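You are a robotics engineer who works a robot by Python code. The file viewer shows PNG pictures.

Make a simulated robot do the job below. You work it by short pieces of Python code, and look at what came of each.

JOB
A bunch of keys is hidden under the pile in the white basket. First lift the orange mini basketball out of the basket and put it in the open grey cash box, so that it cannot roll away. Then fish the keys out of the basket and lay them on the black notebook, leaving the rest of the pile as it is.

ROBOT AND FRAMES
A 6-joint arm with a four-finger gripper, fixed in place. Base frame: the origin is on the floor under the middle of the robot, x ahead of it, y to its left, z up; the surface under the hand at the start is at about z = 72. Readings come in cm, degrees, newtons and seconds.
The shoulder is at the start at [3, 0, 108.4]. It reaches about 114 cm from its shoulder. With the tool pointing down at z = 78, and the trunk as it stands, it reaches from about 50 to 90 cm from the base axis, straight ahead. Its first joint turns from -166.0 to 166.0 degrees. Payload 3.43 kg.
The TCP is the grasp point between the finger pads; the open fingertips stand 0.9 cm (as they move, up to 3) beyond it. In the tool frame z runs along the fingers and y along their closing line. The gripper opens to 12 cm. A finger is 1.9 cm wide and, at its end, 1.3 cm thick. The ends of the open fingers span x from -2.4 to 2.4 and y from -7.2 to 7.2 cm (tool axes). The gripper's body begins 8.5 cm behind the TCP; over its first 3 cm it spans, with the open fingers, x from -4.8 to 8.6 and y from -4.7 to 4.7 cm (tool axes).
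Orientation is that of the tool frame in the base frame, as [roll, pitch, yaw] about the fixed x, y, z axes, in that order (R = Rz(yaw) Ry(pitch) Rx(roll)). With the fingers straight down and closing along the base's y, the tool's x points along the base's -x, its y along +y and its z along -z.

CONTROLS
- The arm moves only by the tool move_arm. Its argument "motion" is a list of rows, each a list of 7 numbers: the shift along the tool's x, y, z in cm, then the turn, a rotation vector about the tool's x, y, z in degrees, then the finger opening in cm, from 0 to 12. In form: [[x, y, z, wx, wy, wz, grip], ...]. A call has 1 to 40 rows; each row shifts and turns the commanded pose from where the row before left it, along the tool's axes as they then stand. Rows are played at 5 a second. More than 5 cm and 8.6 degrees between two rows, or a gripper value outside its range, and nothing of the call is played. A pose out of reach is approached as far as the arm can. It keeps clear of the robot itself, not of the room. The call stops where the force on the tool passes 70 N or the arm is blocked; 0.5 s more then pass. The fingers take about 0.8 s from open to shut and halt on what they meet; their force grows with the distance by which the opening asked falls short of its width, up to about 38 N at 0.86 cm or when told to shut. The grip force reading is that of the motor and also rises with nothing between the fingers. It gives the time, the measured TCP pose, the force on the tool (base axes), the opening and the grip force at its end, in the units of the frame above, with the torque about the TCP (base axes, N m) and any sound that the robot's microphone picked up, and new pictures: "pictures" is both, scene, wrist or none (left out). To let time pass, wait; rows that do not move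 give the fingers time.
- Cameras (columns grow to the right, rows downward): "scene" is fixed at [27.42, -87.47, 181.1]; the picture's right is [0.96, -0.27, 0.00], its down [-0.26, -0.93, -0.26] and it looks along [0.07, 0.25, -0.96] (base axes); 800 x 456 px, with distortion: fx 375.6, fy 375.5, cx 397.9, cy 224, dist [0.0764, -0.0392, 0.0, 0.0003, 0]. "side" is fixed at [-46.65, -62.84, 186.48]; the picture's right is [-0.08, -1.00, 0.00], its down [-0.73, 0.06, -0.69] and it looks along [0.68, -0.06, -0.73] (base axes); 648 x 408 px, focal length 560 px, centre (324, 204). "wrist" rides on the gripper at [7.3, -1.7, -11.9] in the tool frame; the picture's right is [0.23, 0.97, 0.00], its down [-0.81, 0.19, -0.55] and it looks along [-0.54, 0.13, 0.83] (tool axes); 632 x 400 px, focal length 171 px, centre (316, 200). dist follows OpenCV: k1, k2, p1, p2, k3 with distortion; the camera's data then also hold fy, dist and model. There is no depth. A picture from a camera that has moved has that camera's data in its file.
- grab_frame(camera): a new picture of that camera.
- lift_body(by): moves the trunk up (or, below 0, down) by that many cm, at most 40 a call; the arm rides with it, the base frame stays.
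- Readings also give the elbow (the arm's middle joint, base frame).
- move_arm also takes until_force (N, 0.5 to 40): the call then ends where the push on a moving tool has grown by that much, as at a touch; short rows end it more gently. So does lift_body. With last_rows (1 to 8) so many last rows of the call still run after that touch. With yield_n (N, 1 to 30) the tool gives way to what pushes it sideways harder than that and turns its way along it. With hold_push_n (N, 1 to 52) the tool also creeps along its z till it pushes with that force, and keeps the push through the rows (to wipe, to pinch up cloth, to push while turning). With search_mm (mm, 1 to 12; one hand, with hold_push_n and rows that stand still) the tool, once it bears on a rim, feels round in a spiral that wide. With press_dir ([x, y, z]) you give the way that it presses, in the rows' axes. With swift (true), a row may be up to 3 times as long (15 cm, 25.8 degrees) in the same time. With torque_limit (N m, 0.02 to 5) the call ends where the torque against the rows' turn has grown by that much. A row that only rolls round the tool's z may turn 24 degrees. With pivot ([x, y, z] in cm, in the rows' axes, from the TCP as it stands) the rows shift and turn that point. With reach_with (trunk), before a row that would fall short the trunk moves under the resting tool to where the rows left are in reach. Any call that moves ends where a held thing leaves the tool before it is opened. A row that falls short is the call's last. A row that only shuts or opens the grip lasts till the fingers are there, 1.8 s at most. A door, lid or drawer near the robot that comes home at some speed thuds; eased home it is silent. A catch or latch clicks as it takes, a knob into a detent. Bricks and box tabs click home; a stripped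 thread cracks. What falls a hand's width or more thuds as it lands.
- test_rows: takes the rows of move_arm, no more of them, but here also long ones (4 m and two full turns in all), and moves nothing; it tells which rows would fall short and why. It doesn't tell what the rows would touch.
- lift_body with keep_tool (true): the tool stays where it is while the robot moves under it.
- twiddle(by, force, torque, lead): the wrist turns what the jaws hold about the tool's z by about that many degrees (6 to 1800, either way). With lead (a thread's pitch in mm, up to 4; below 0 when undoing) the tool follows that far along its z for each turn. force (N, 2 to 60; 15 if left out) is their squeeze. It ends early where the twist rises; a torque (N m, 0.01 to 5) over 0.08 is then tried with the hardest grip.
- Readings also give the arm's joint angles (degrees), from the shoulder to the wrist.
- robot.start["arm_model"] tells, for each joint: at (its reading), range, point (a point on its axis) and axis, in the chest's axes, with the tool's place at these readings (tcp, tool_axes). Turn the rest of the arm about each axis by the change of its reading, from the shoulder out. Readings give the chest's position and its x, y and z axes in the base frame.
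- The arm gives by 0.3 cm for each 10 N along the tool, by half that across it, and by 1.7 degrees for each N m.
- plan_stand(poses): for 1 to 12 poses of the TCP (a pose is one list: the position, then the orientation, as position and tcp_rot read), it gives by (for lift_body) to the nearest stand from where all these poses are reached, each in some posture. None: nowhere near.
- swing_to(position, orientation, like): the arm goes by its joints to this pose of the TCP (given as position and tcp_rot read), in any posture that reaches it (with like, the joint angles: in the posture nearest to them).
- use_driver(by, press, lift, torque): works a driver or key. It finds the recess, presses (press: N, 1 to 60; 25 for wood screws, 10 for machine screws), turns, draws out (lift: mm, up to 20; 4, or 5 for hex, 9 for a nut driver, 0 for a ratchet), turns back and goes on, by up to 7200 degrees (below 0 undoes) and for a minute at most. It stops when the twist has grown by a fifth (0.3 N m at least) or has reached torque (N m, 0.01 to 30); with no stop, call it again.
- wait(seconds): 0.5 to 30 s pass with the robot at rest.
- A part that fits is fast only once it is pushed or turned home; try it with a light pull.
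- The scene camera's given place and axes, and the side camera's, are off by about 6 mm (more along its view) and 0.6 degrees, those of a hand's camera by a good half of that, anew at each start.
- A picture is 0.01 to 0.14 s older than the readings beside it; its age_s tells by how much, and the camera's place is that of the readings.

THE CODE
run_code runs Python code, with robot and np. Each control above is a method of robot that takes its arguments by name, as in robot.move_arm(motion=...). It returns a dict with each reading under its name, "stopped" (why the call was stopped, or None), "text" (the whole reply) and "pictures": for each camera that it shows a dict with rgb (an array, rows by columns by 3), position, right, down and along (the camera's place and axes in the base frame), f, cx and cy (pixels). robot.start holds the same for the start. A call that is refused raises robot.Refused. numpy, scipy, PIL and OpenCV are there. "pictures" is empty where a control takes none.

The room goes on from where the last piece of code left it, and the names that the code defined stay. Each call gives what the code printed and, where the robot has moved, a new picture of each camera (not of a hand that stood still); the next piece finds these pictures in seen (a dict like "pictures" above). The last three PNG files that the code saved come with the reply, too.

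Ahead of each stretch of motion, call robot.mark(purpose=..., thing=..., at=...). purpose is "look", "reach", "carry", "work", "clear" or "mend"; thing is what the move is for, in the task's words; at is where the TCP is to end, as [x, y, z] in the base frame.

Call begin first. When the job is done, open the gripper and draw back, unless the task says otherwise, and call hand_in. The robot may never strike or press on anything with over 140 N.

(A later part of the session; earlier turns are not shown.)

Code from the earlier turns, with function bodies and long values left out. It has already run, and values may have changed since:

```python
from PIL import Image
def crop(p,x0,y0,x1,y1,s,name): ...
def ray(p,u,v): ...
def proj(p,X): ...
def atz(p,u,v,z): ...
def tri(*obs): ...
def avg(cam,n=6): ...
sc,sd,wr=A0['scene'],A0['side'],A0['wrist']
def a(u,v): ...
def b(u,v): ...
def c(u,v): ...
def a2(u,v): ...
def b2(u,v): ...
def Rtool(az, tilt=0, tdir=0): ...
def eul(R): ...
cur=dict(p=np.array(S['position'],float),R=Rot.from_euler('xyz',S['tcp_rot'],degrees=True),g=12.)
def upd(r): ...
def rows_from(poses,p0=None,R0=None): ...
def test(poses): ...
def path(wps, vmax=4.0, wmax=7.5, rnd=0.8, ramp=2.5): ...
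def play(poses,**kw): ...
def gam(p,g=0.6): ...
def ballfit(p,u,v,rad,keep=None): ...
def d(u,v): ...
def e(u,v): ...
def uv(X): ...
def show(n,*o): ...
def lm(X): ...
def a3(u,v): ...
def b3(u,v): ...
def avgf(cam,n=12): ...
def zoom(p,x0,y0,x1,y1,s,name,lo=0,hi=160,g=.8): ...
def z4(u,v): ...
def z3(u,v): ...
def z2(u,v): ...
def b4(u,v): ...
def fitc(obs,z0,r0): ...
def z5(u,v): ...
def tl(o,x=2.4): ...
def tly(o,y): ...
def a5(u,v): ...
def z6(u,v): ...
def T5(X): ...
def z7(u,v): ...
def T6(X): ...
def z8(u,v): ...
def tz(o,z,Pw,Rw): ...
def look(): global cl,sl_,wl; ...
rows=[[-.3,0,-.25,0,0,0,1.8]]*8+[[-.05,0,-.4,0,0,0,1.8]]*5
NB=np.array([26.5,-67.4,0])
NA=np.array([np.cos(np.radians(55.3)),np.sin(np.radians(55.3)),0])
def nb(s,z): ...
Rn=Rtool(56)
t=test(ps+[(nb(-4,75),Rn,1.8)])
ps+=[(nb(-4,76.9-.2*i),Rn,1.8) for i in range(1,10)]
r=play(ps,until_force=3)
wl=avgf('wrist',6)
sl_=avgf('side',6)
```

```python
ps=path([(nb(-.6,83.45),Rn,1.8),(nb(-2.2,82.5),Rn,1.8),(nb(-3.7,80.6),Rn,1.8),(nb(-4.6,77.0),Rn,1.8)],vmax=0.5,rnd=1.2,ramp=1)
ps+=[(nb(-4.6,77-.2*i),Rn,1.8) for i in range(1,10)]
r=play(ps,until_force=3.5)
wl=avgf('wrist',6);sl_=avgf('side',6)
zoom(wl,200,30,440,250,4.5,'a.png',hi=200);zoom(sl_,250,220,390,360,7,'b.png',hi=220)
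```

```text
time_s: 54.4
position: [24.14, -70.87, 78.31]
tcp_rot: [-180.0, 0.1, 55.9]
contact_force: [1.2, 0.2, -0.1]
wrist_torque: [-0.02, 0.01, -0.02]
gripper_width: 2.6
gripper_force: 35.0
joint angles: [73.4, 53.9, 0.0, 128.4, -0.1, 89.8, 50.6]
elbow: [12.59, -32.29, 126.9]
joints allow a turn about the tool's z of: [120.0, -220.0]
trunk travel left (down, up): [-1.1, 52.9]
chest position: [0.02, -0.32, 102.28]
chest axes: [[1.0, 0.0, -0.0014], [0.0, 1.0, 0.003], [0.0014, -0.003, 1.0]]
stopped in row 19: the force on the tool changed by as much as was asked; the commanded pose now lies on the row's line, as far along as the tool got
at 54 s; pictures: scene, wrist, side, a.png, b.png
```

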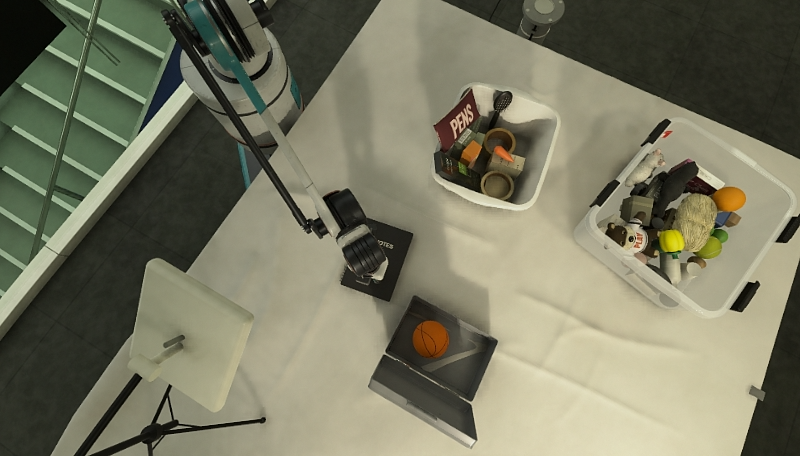

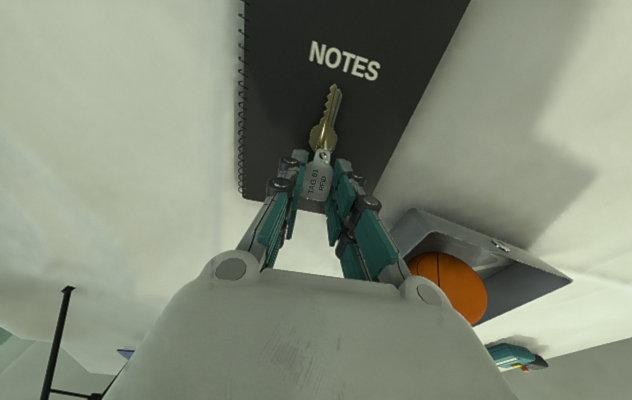

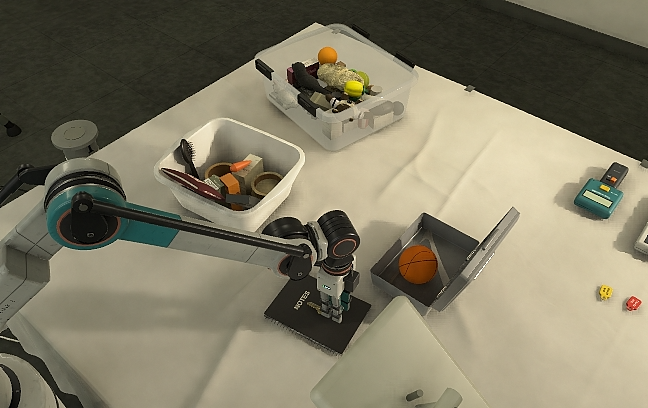

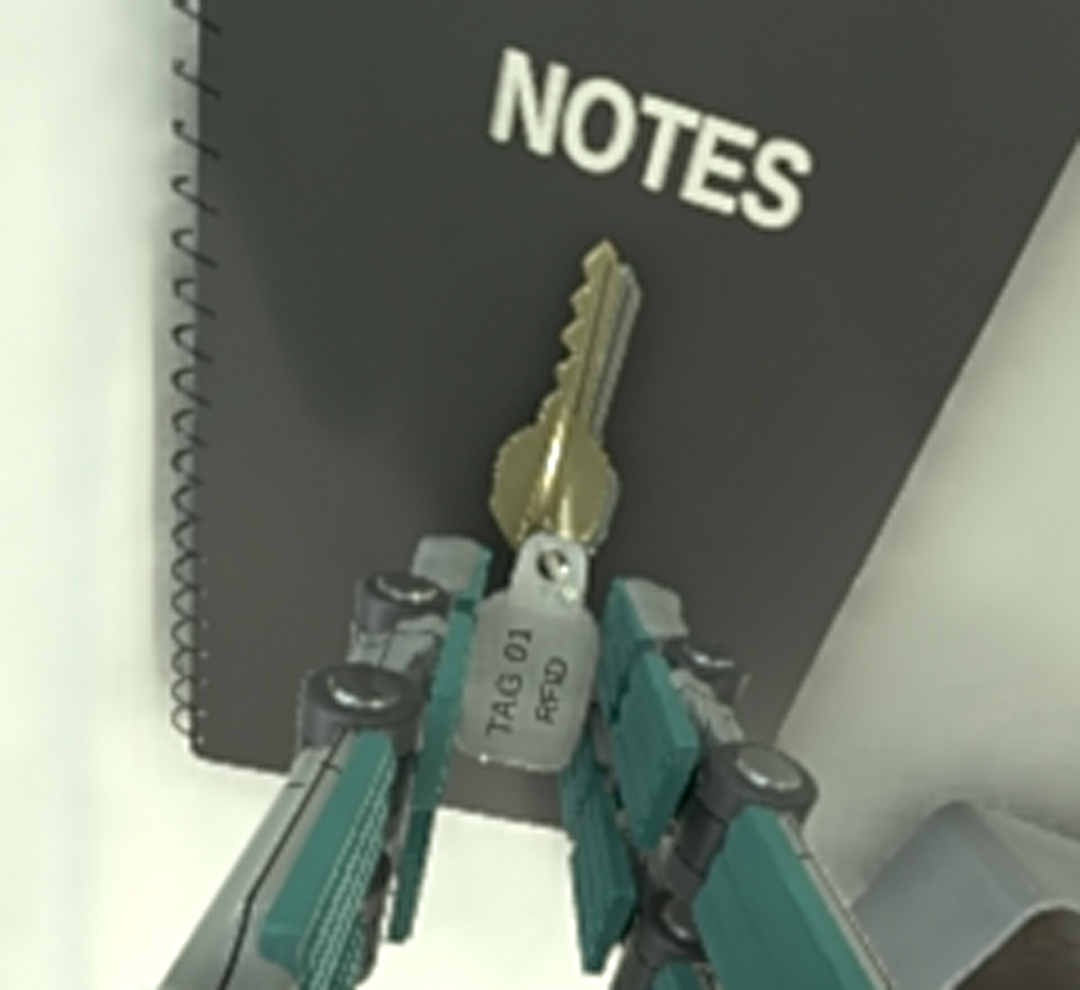

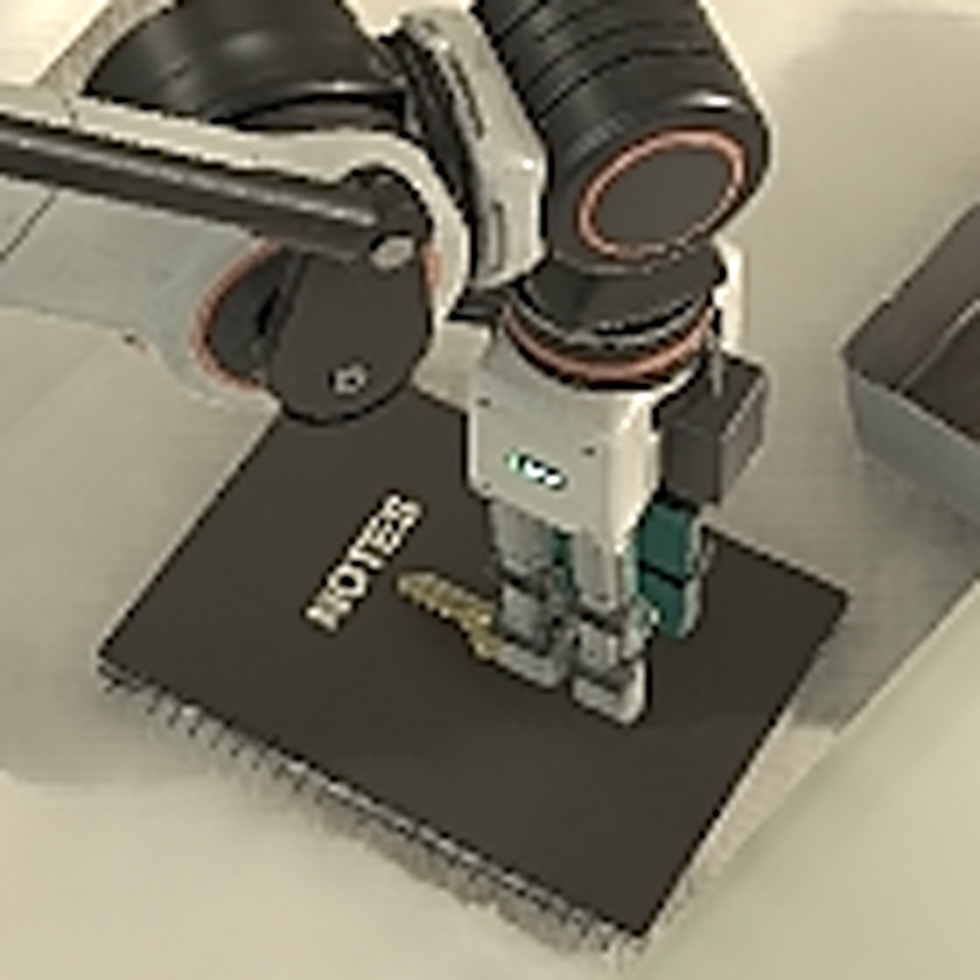

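```python
dxy=np.array([-.7,-.7]);arc=[(0,0),(.4,.05),(.8,.17),(1.15,.35),(1.45,.58),(1.7,.85),(1.9,1.15),(2.03,1.45),(2.1,1.72),(2.14,1.97),(2.16,2.2)]+[(2.16,2.2+.17*i) for i in range(1,7)]
rows=[[*(dxy*(b_[0]-a_[0])).round(3).tolist(),round(b_[1]-a_[1],3),0,0,0,1.8] for a_,b_ in zip(arc,arc[1:])]
robot.mark(purpose='carry',thing='bunch of keys',at=(cur['p']+cur['R'].apply([-1.5,-1.5,2.6])).round(1).tolist())
r=robot.move_arm(motion=rows,until_force=4);upd(r);print(r['text'])
wl=avgf('wrist',6);sl_=avgf('side',6)
zoom(wl,200,30,440,250,4.5,'a.png',hi=200);zoom(sl_,250,220,390,360,7,'b.png',hi=220)
```

```text
time_s: 56.5
position: [22.18, -71.51, 77.36]
tcp_rot: [179.9, 0.1, 55.9]
contact_force: [-0.1, -0.3, 0.2]
wrist_torque: [-0.01, 0.01, -0.01]
gripper_width: 2.6
gripper_force: 34.7
joint angles: [74.9, 54.8, 0.0, 129.6, -0.1, 89.8, 49.1]
elbow: [12.06, -33.07, 126.75]
joints allow a turn about the tool's z of: [120.0, -220.0]
trunk travel left (down, up): [-1.1, 52.9]
chest position: [0.01, -0.33, 102.28]
chest axes: [[1.0, 0.0, -0.0013], [0.0, 1.0, 0.003], [0.0013, -0.003, 1.0]]
stopped in row 8: the force on the tool changed by as much as was asked; the commanded pose now lies on the row's line, as far along as the tool got
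at 56 s; pictures: scene, wrist, side, a.png, b.png
```

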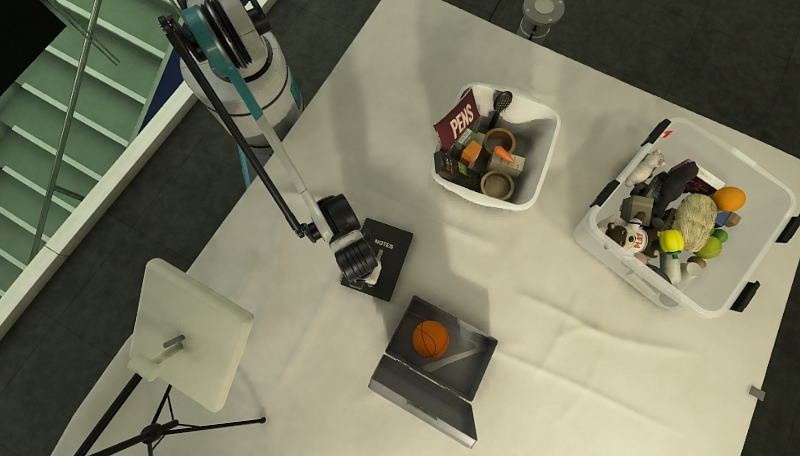

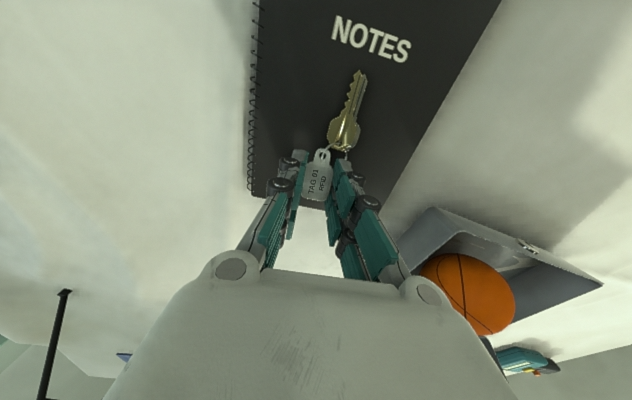

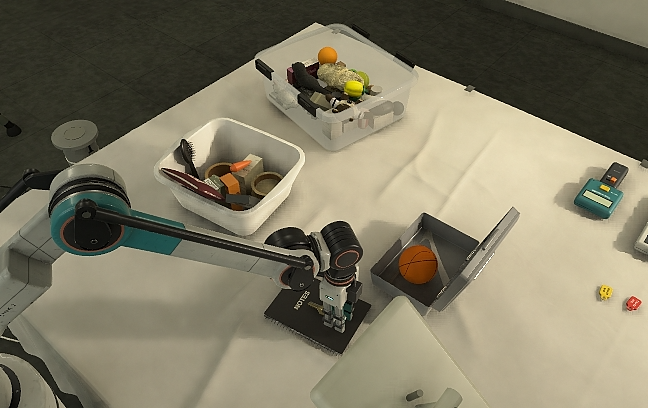

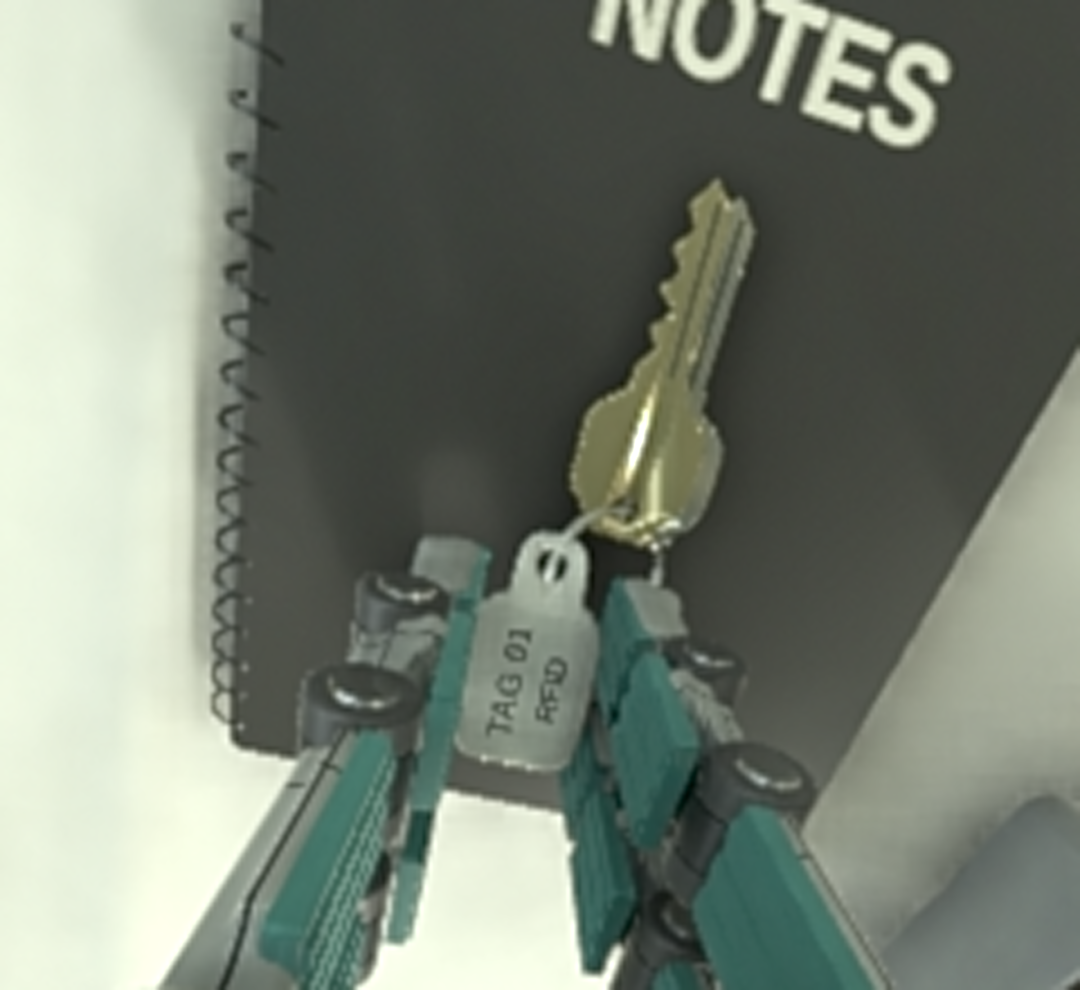

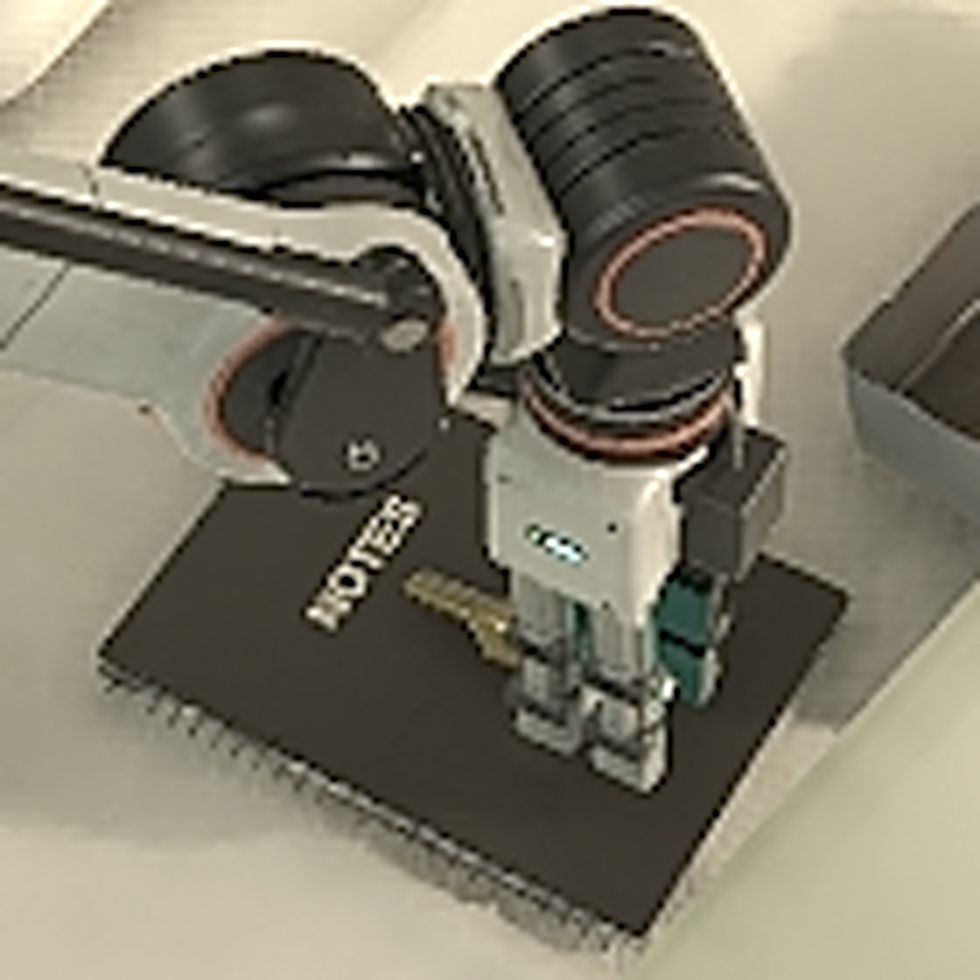

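```python
rows=[[0,-.2,.12,0,0,0,1.8]]*3+[[0,-.1,.17,0,0,0,1.8]]*3+[[0,0,.17,0,0,0,1.8]]*5
r=robot.move_arm(motion=rows,until_force=5);upd(r);print(r['text'])
wl=avgf('wrist',6)
zoom(wl,200,30,440,250,4.5,'a.png',hi=200)
```

```text
time_s: 57.7
position: [21.84, -71.22, 77.29]
tcp_rot: [179.9, 0.1, 55.9]
contact_force: [0.1, -0.6, 0.8]
wrist_torque: [-0.01, -0.02, -0.03]
gripper_width: 2.6
gripper_force: 34.3
joint angles: [75.2, 54.5, 0.0, 129.9, -0.1, 89.8, 48.8]
elbow: [11.97, -32.94, 126.65]
joints allow a turn about the tool's z of: [120.0, -220.0]
trunk travel left (down, up): [-1.1, 52.9]
chest position: [0.01, -0.32, 102.28]
chest axes: [[1.0, 0.0, -0.0013], [0.0, 1.0, 0.0029], [0.0013, -0.0029, 1.0]]
stopped in row 4: the force on the tool changed by as much as was asked; the commanded pose now lies on the row's line, as far along as the tool got
at 58 s; pictures: scene, wrist, side, a.png
```

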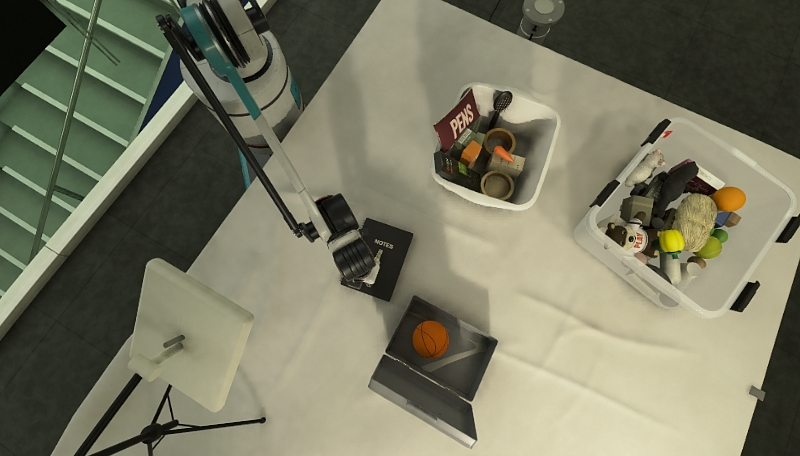

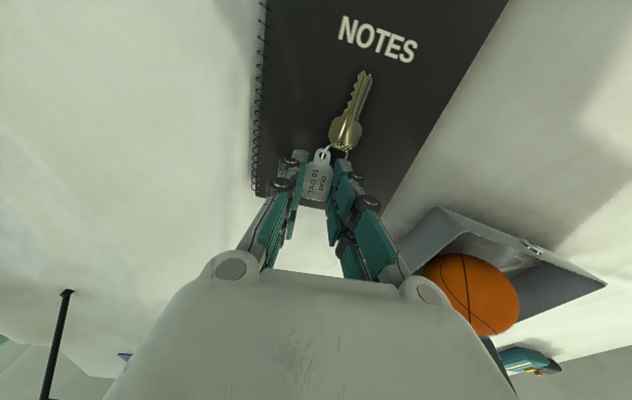

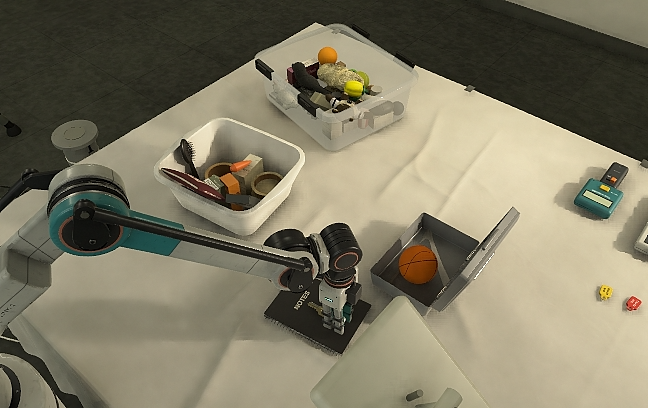

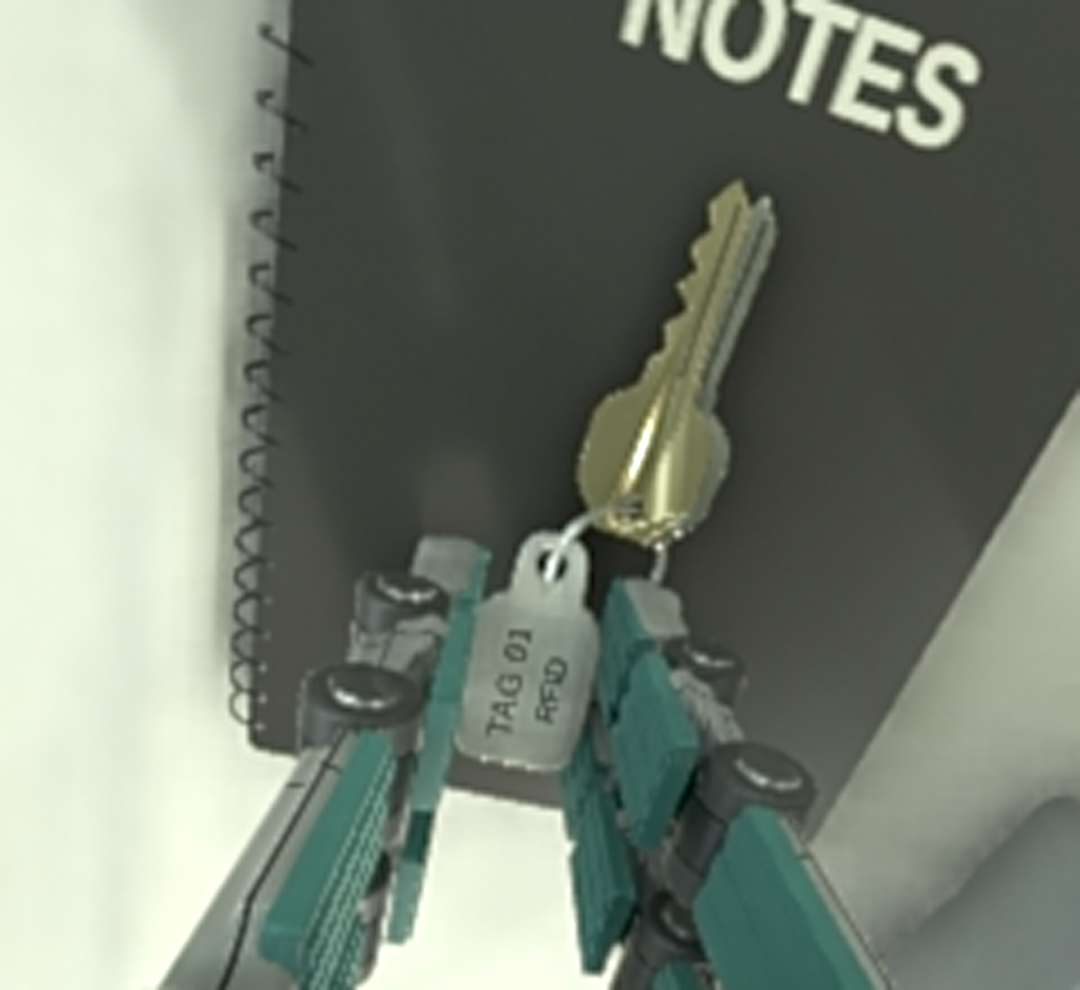

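```python
p0=cur['p'].copy();R0=cur['R'];E=[26,-60,95]
robot.mark(purpose='clear',thing='bunch of keys',at=E)
op=[(p0,R0,g) for g in (2.6,3.2,4.0,4.8,5.4,5.4)];cur['g']=5.4
r=play(op+path([(p0+[0,0,8],R0,7),(E,R0,10)],vmax=2.5,ramp=2.5))
F={c:avgf(c,6) for c in ['scene','side','wrist']}
zoom(F['wrist'],220,100,420,280,5,'a.png',hi=220);zoom(F['side'],250,190,530,370,4,'b.png',hi=255,g=1)
im=np.hstack([sc['rgb'][60:456,320:590],F['scene']['rgb'][60:456,320:590]]);Image.fromarray(im).resize((1350,990),Image.BICUBIC).save('c.png')
```

```text
time_s: 62.7
position: [26.03, -59.96, 94.93]
tcp_rot: [-179.9, 0.2, 55.8]
contact_force: [0.1, -0.4, -0.1]
wrist_torque: [0.02, 0.01, -0.01]
gripper_width: 9.9
gripper_force: 0.4
joint angles: [68.9, 29.6, 0.0, 119.7, -0.3, 89.8, 55.2]
elbow: [10.31, -19.21, 138.63]
joints allow a turn about the tool's z of: [110.0, -220.0]
trunk travel left (down, up): [-1.1, 52.9]
chest position: [0.09, -0.23, 102.35]
chest axes: [[1.0, 0.0, -0.0014], [0.0, 1.0, 0.002], [0.0014, -0.002, 1.0]]
at 63 s; pictures: scene, wrist, side, a.png, b.png, c.png
```

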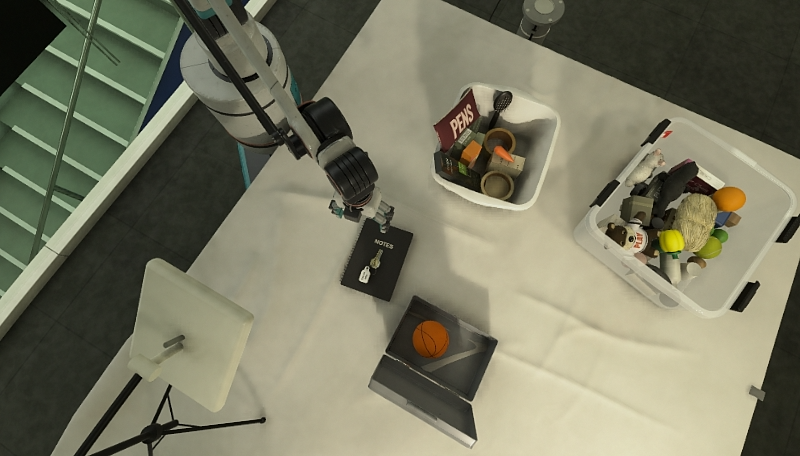

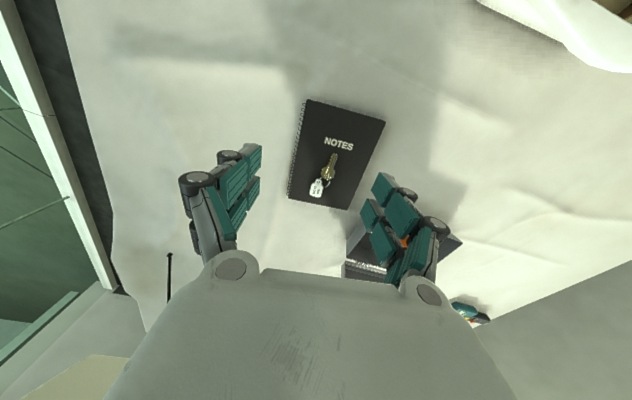

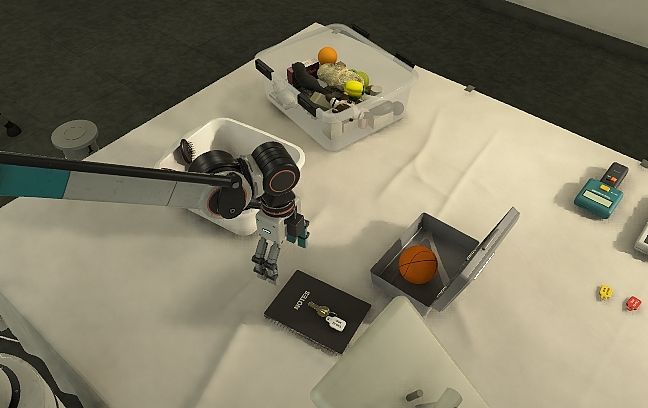

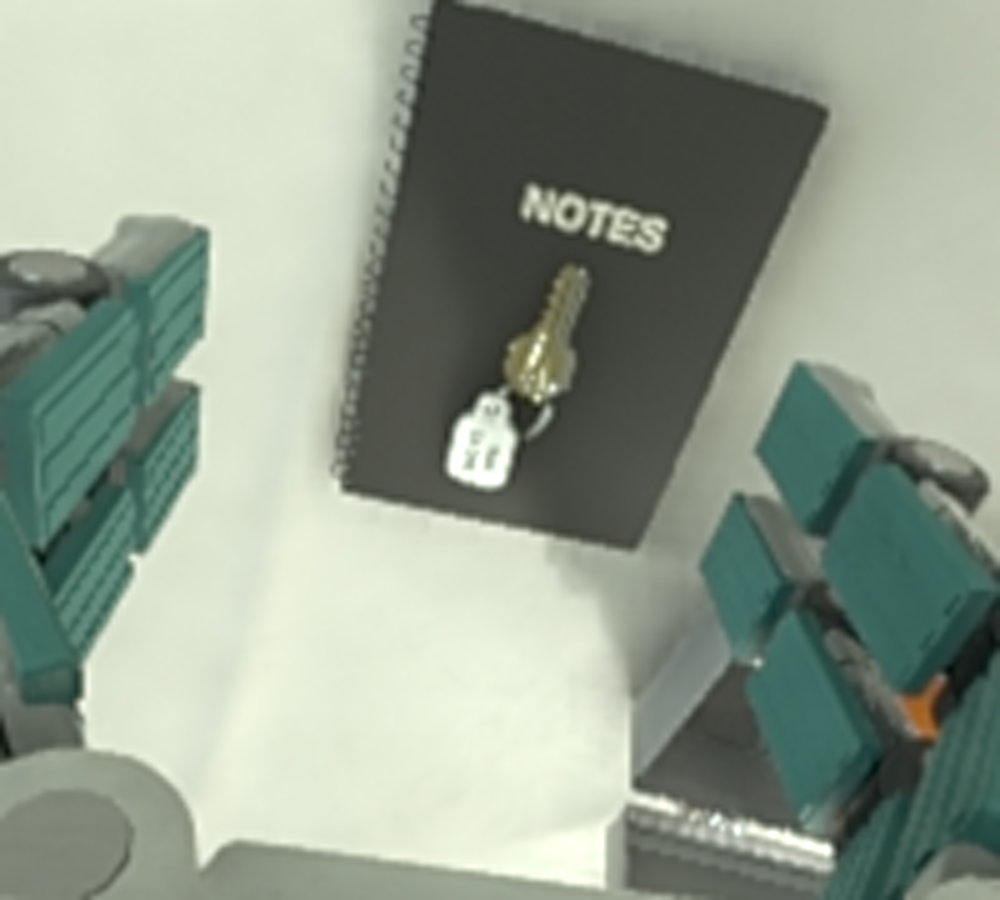

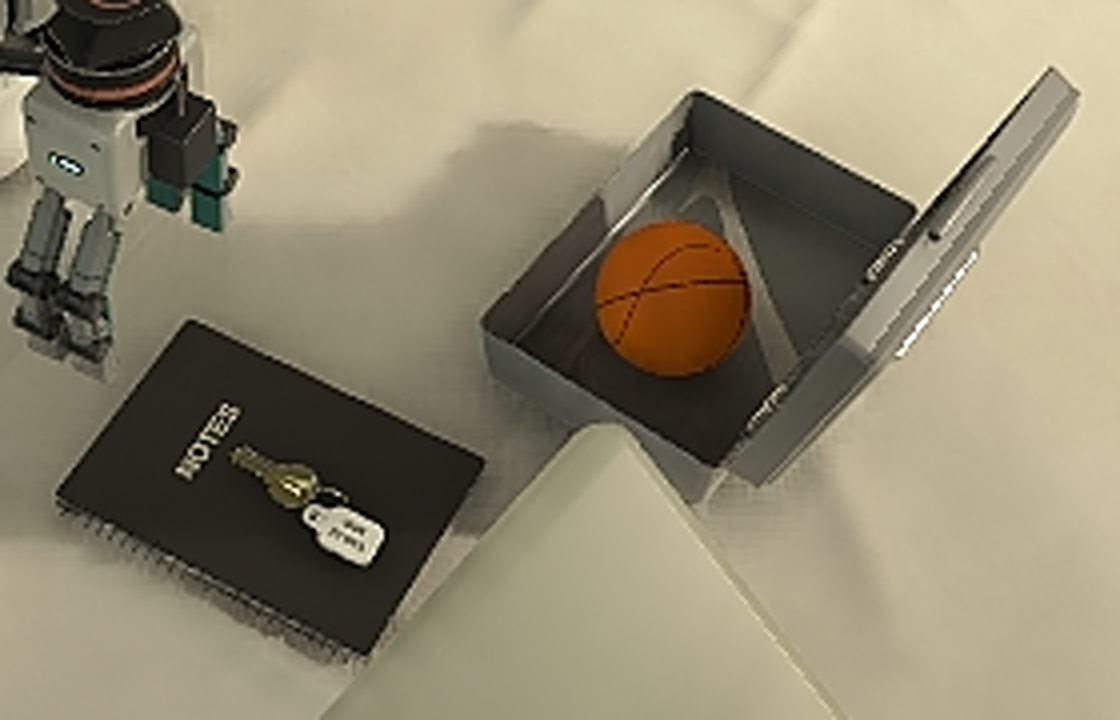

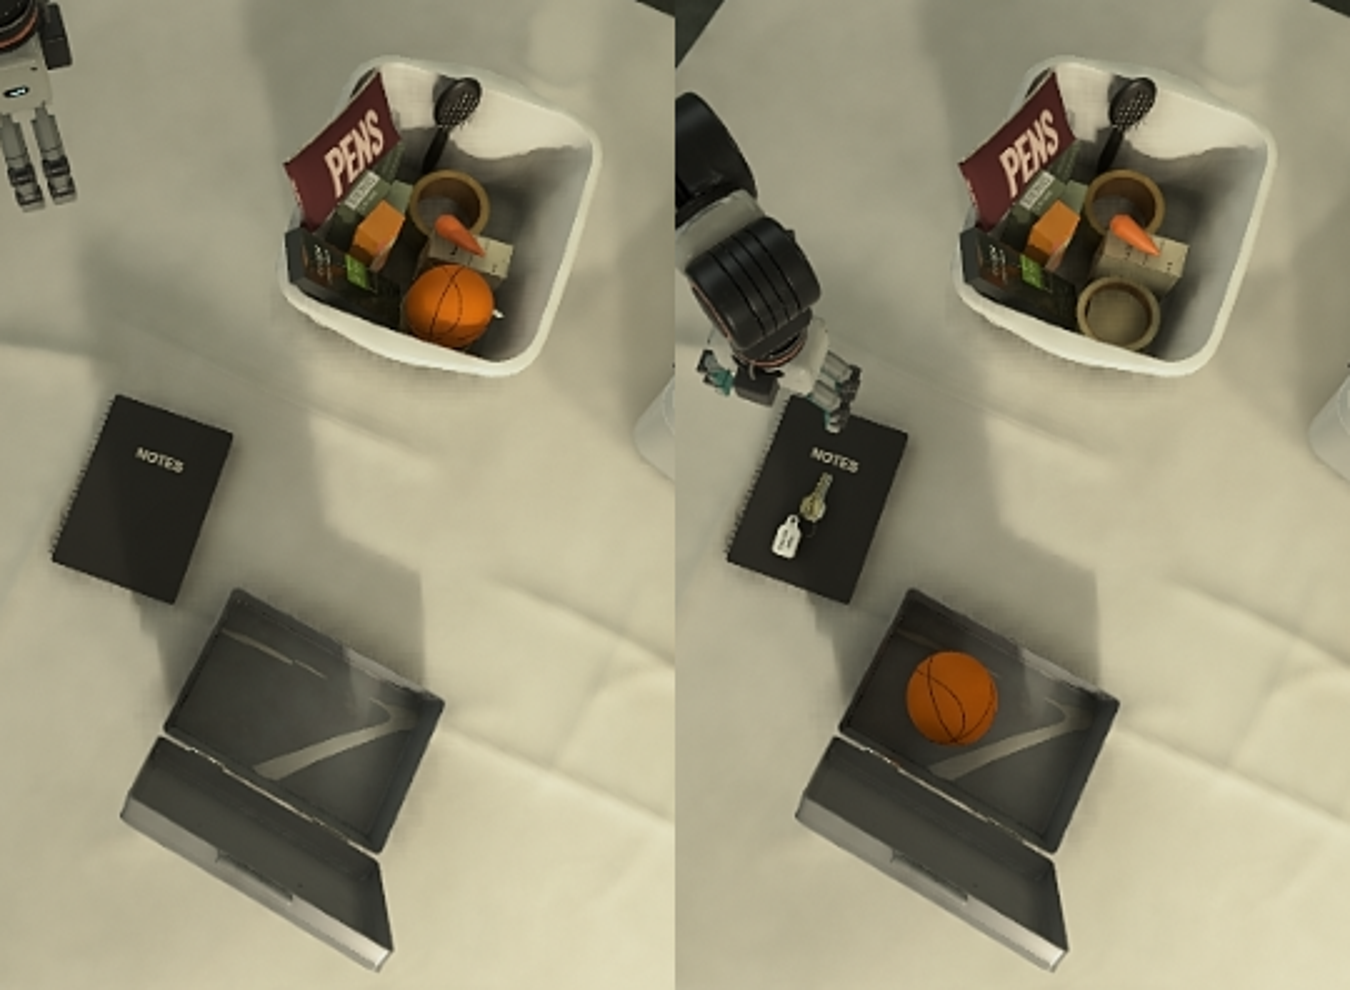

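Request:
hand_in()

```text
Handed in.
```

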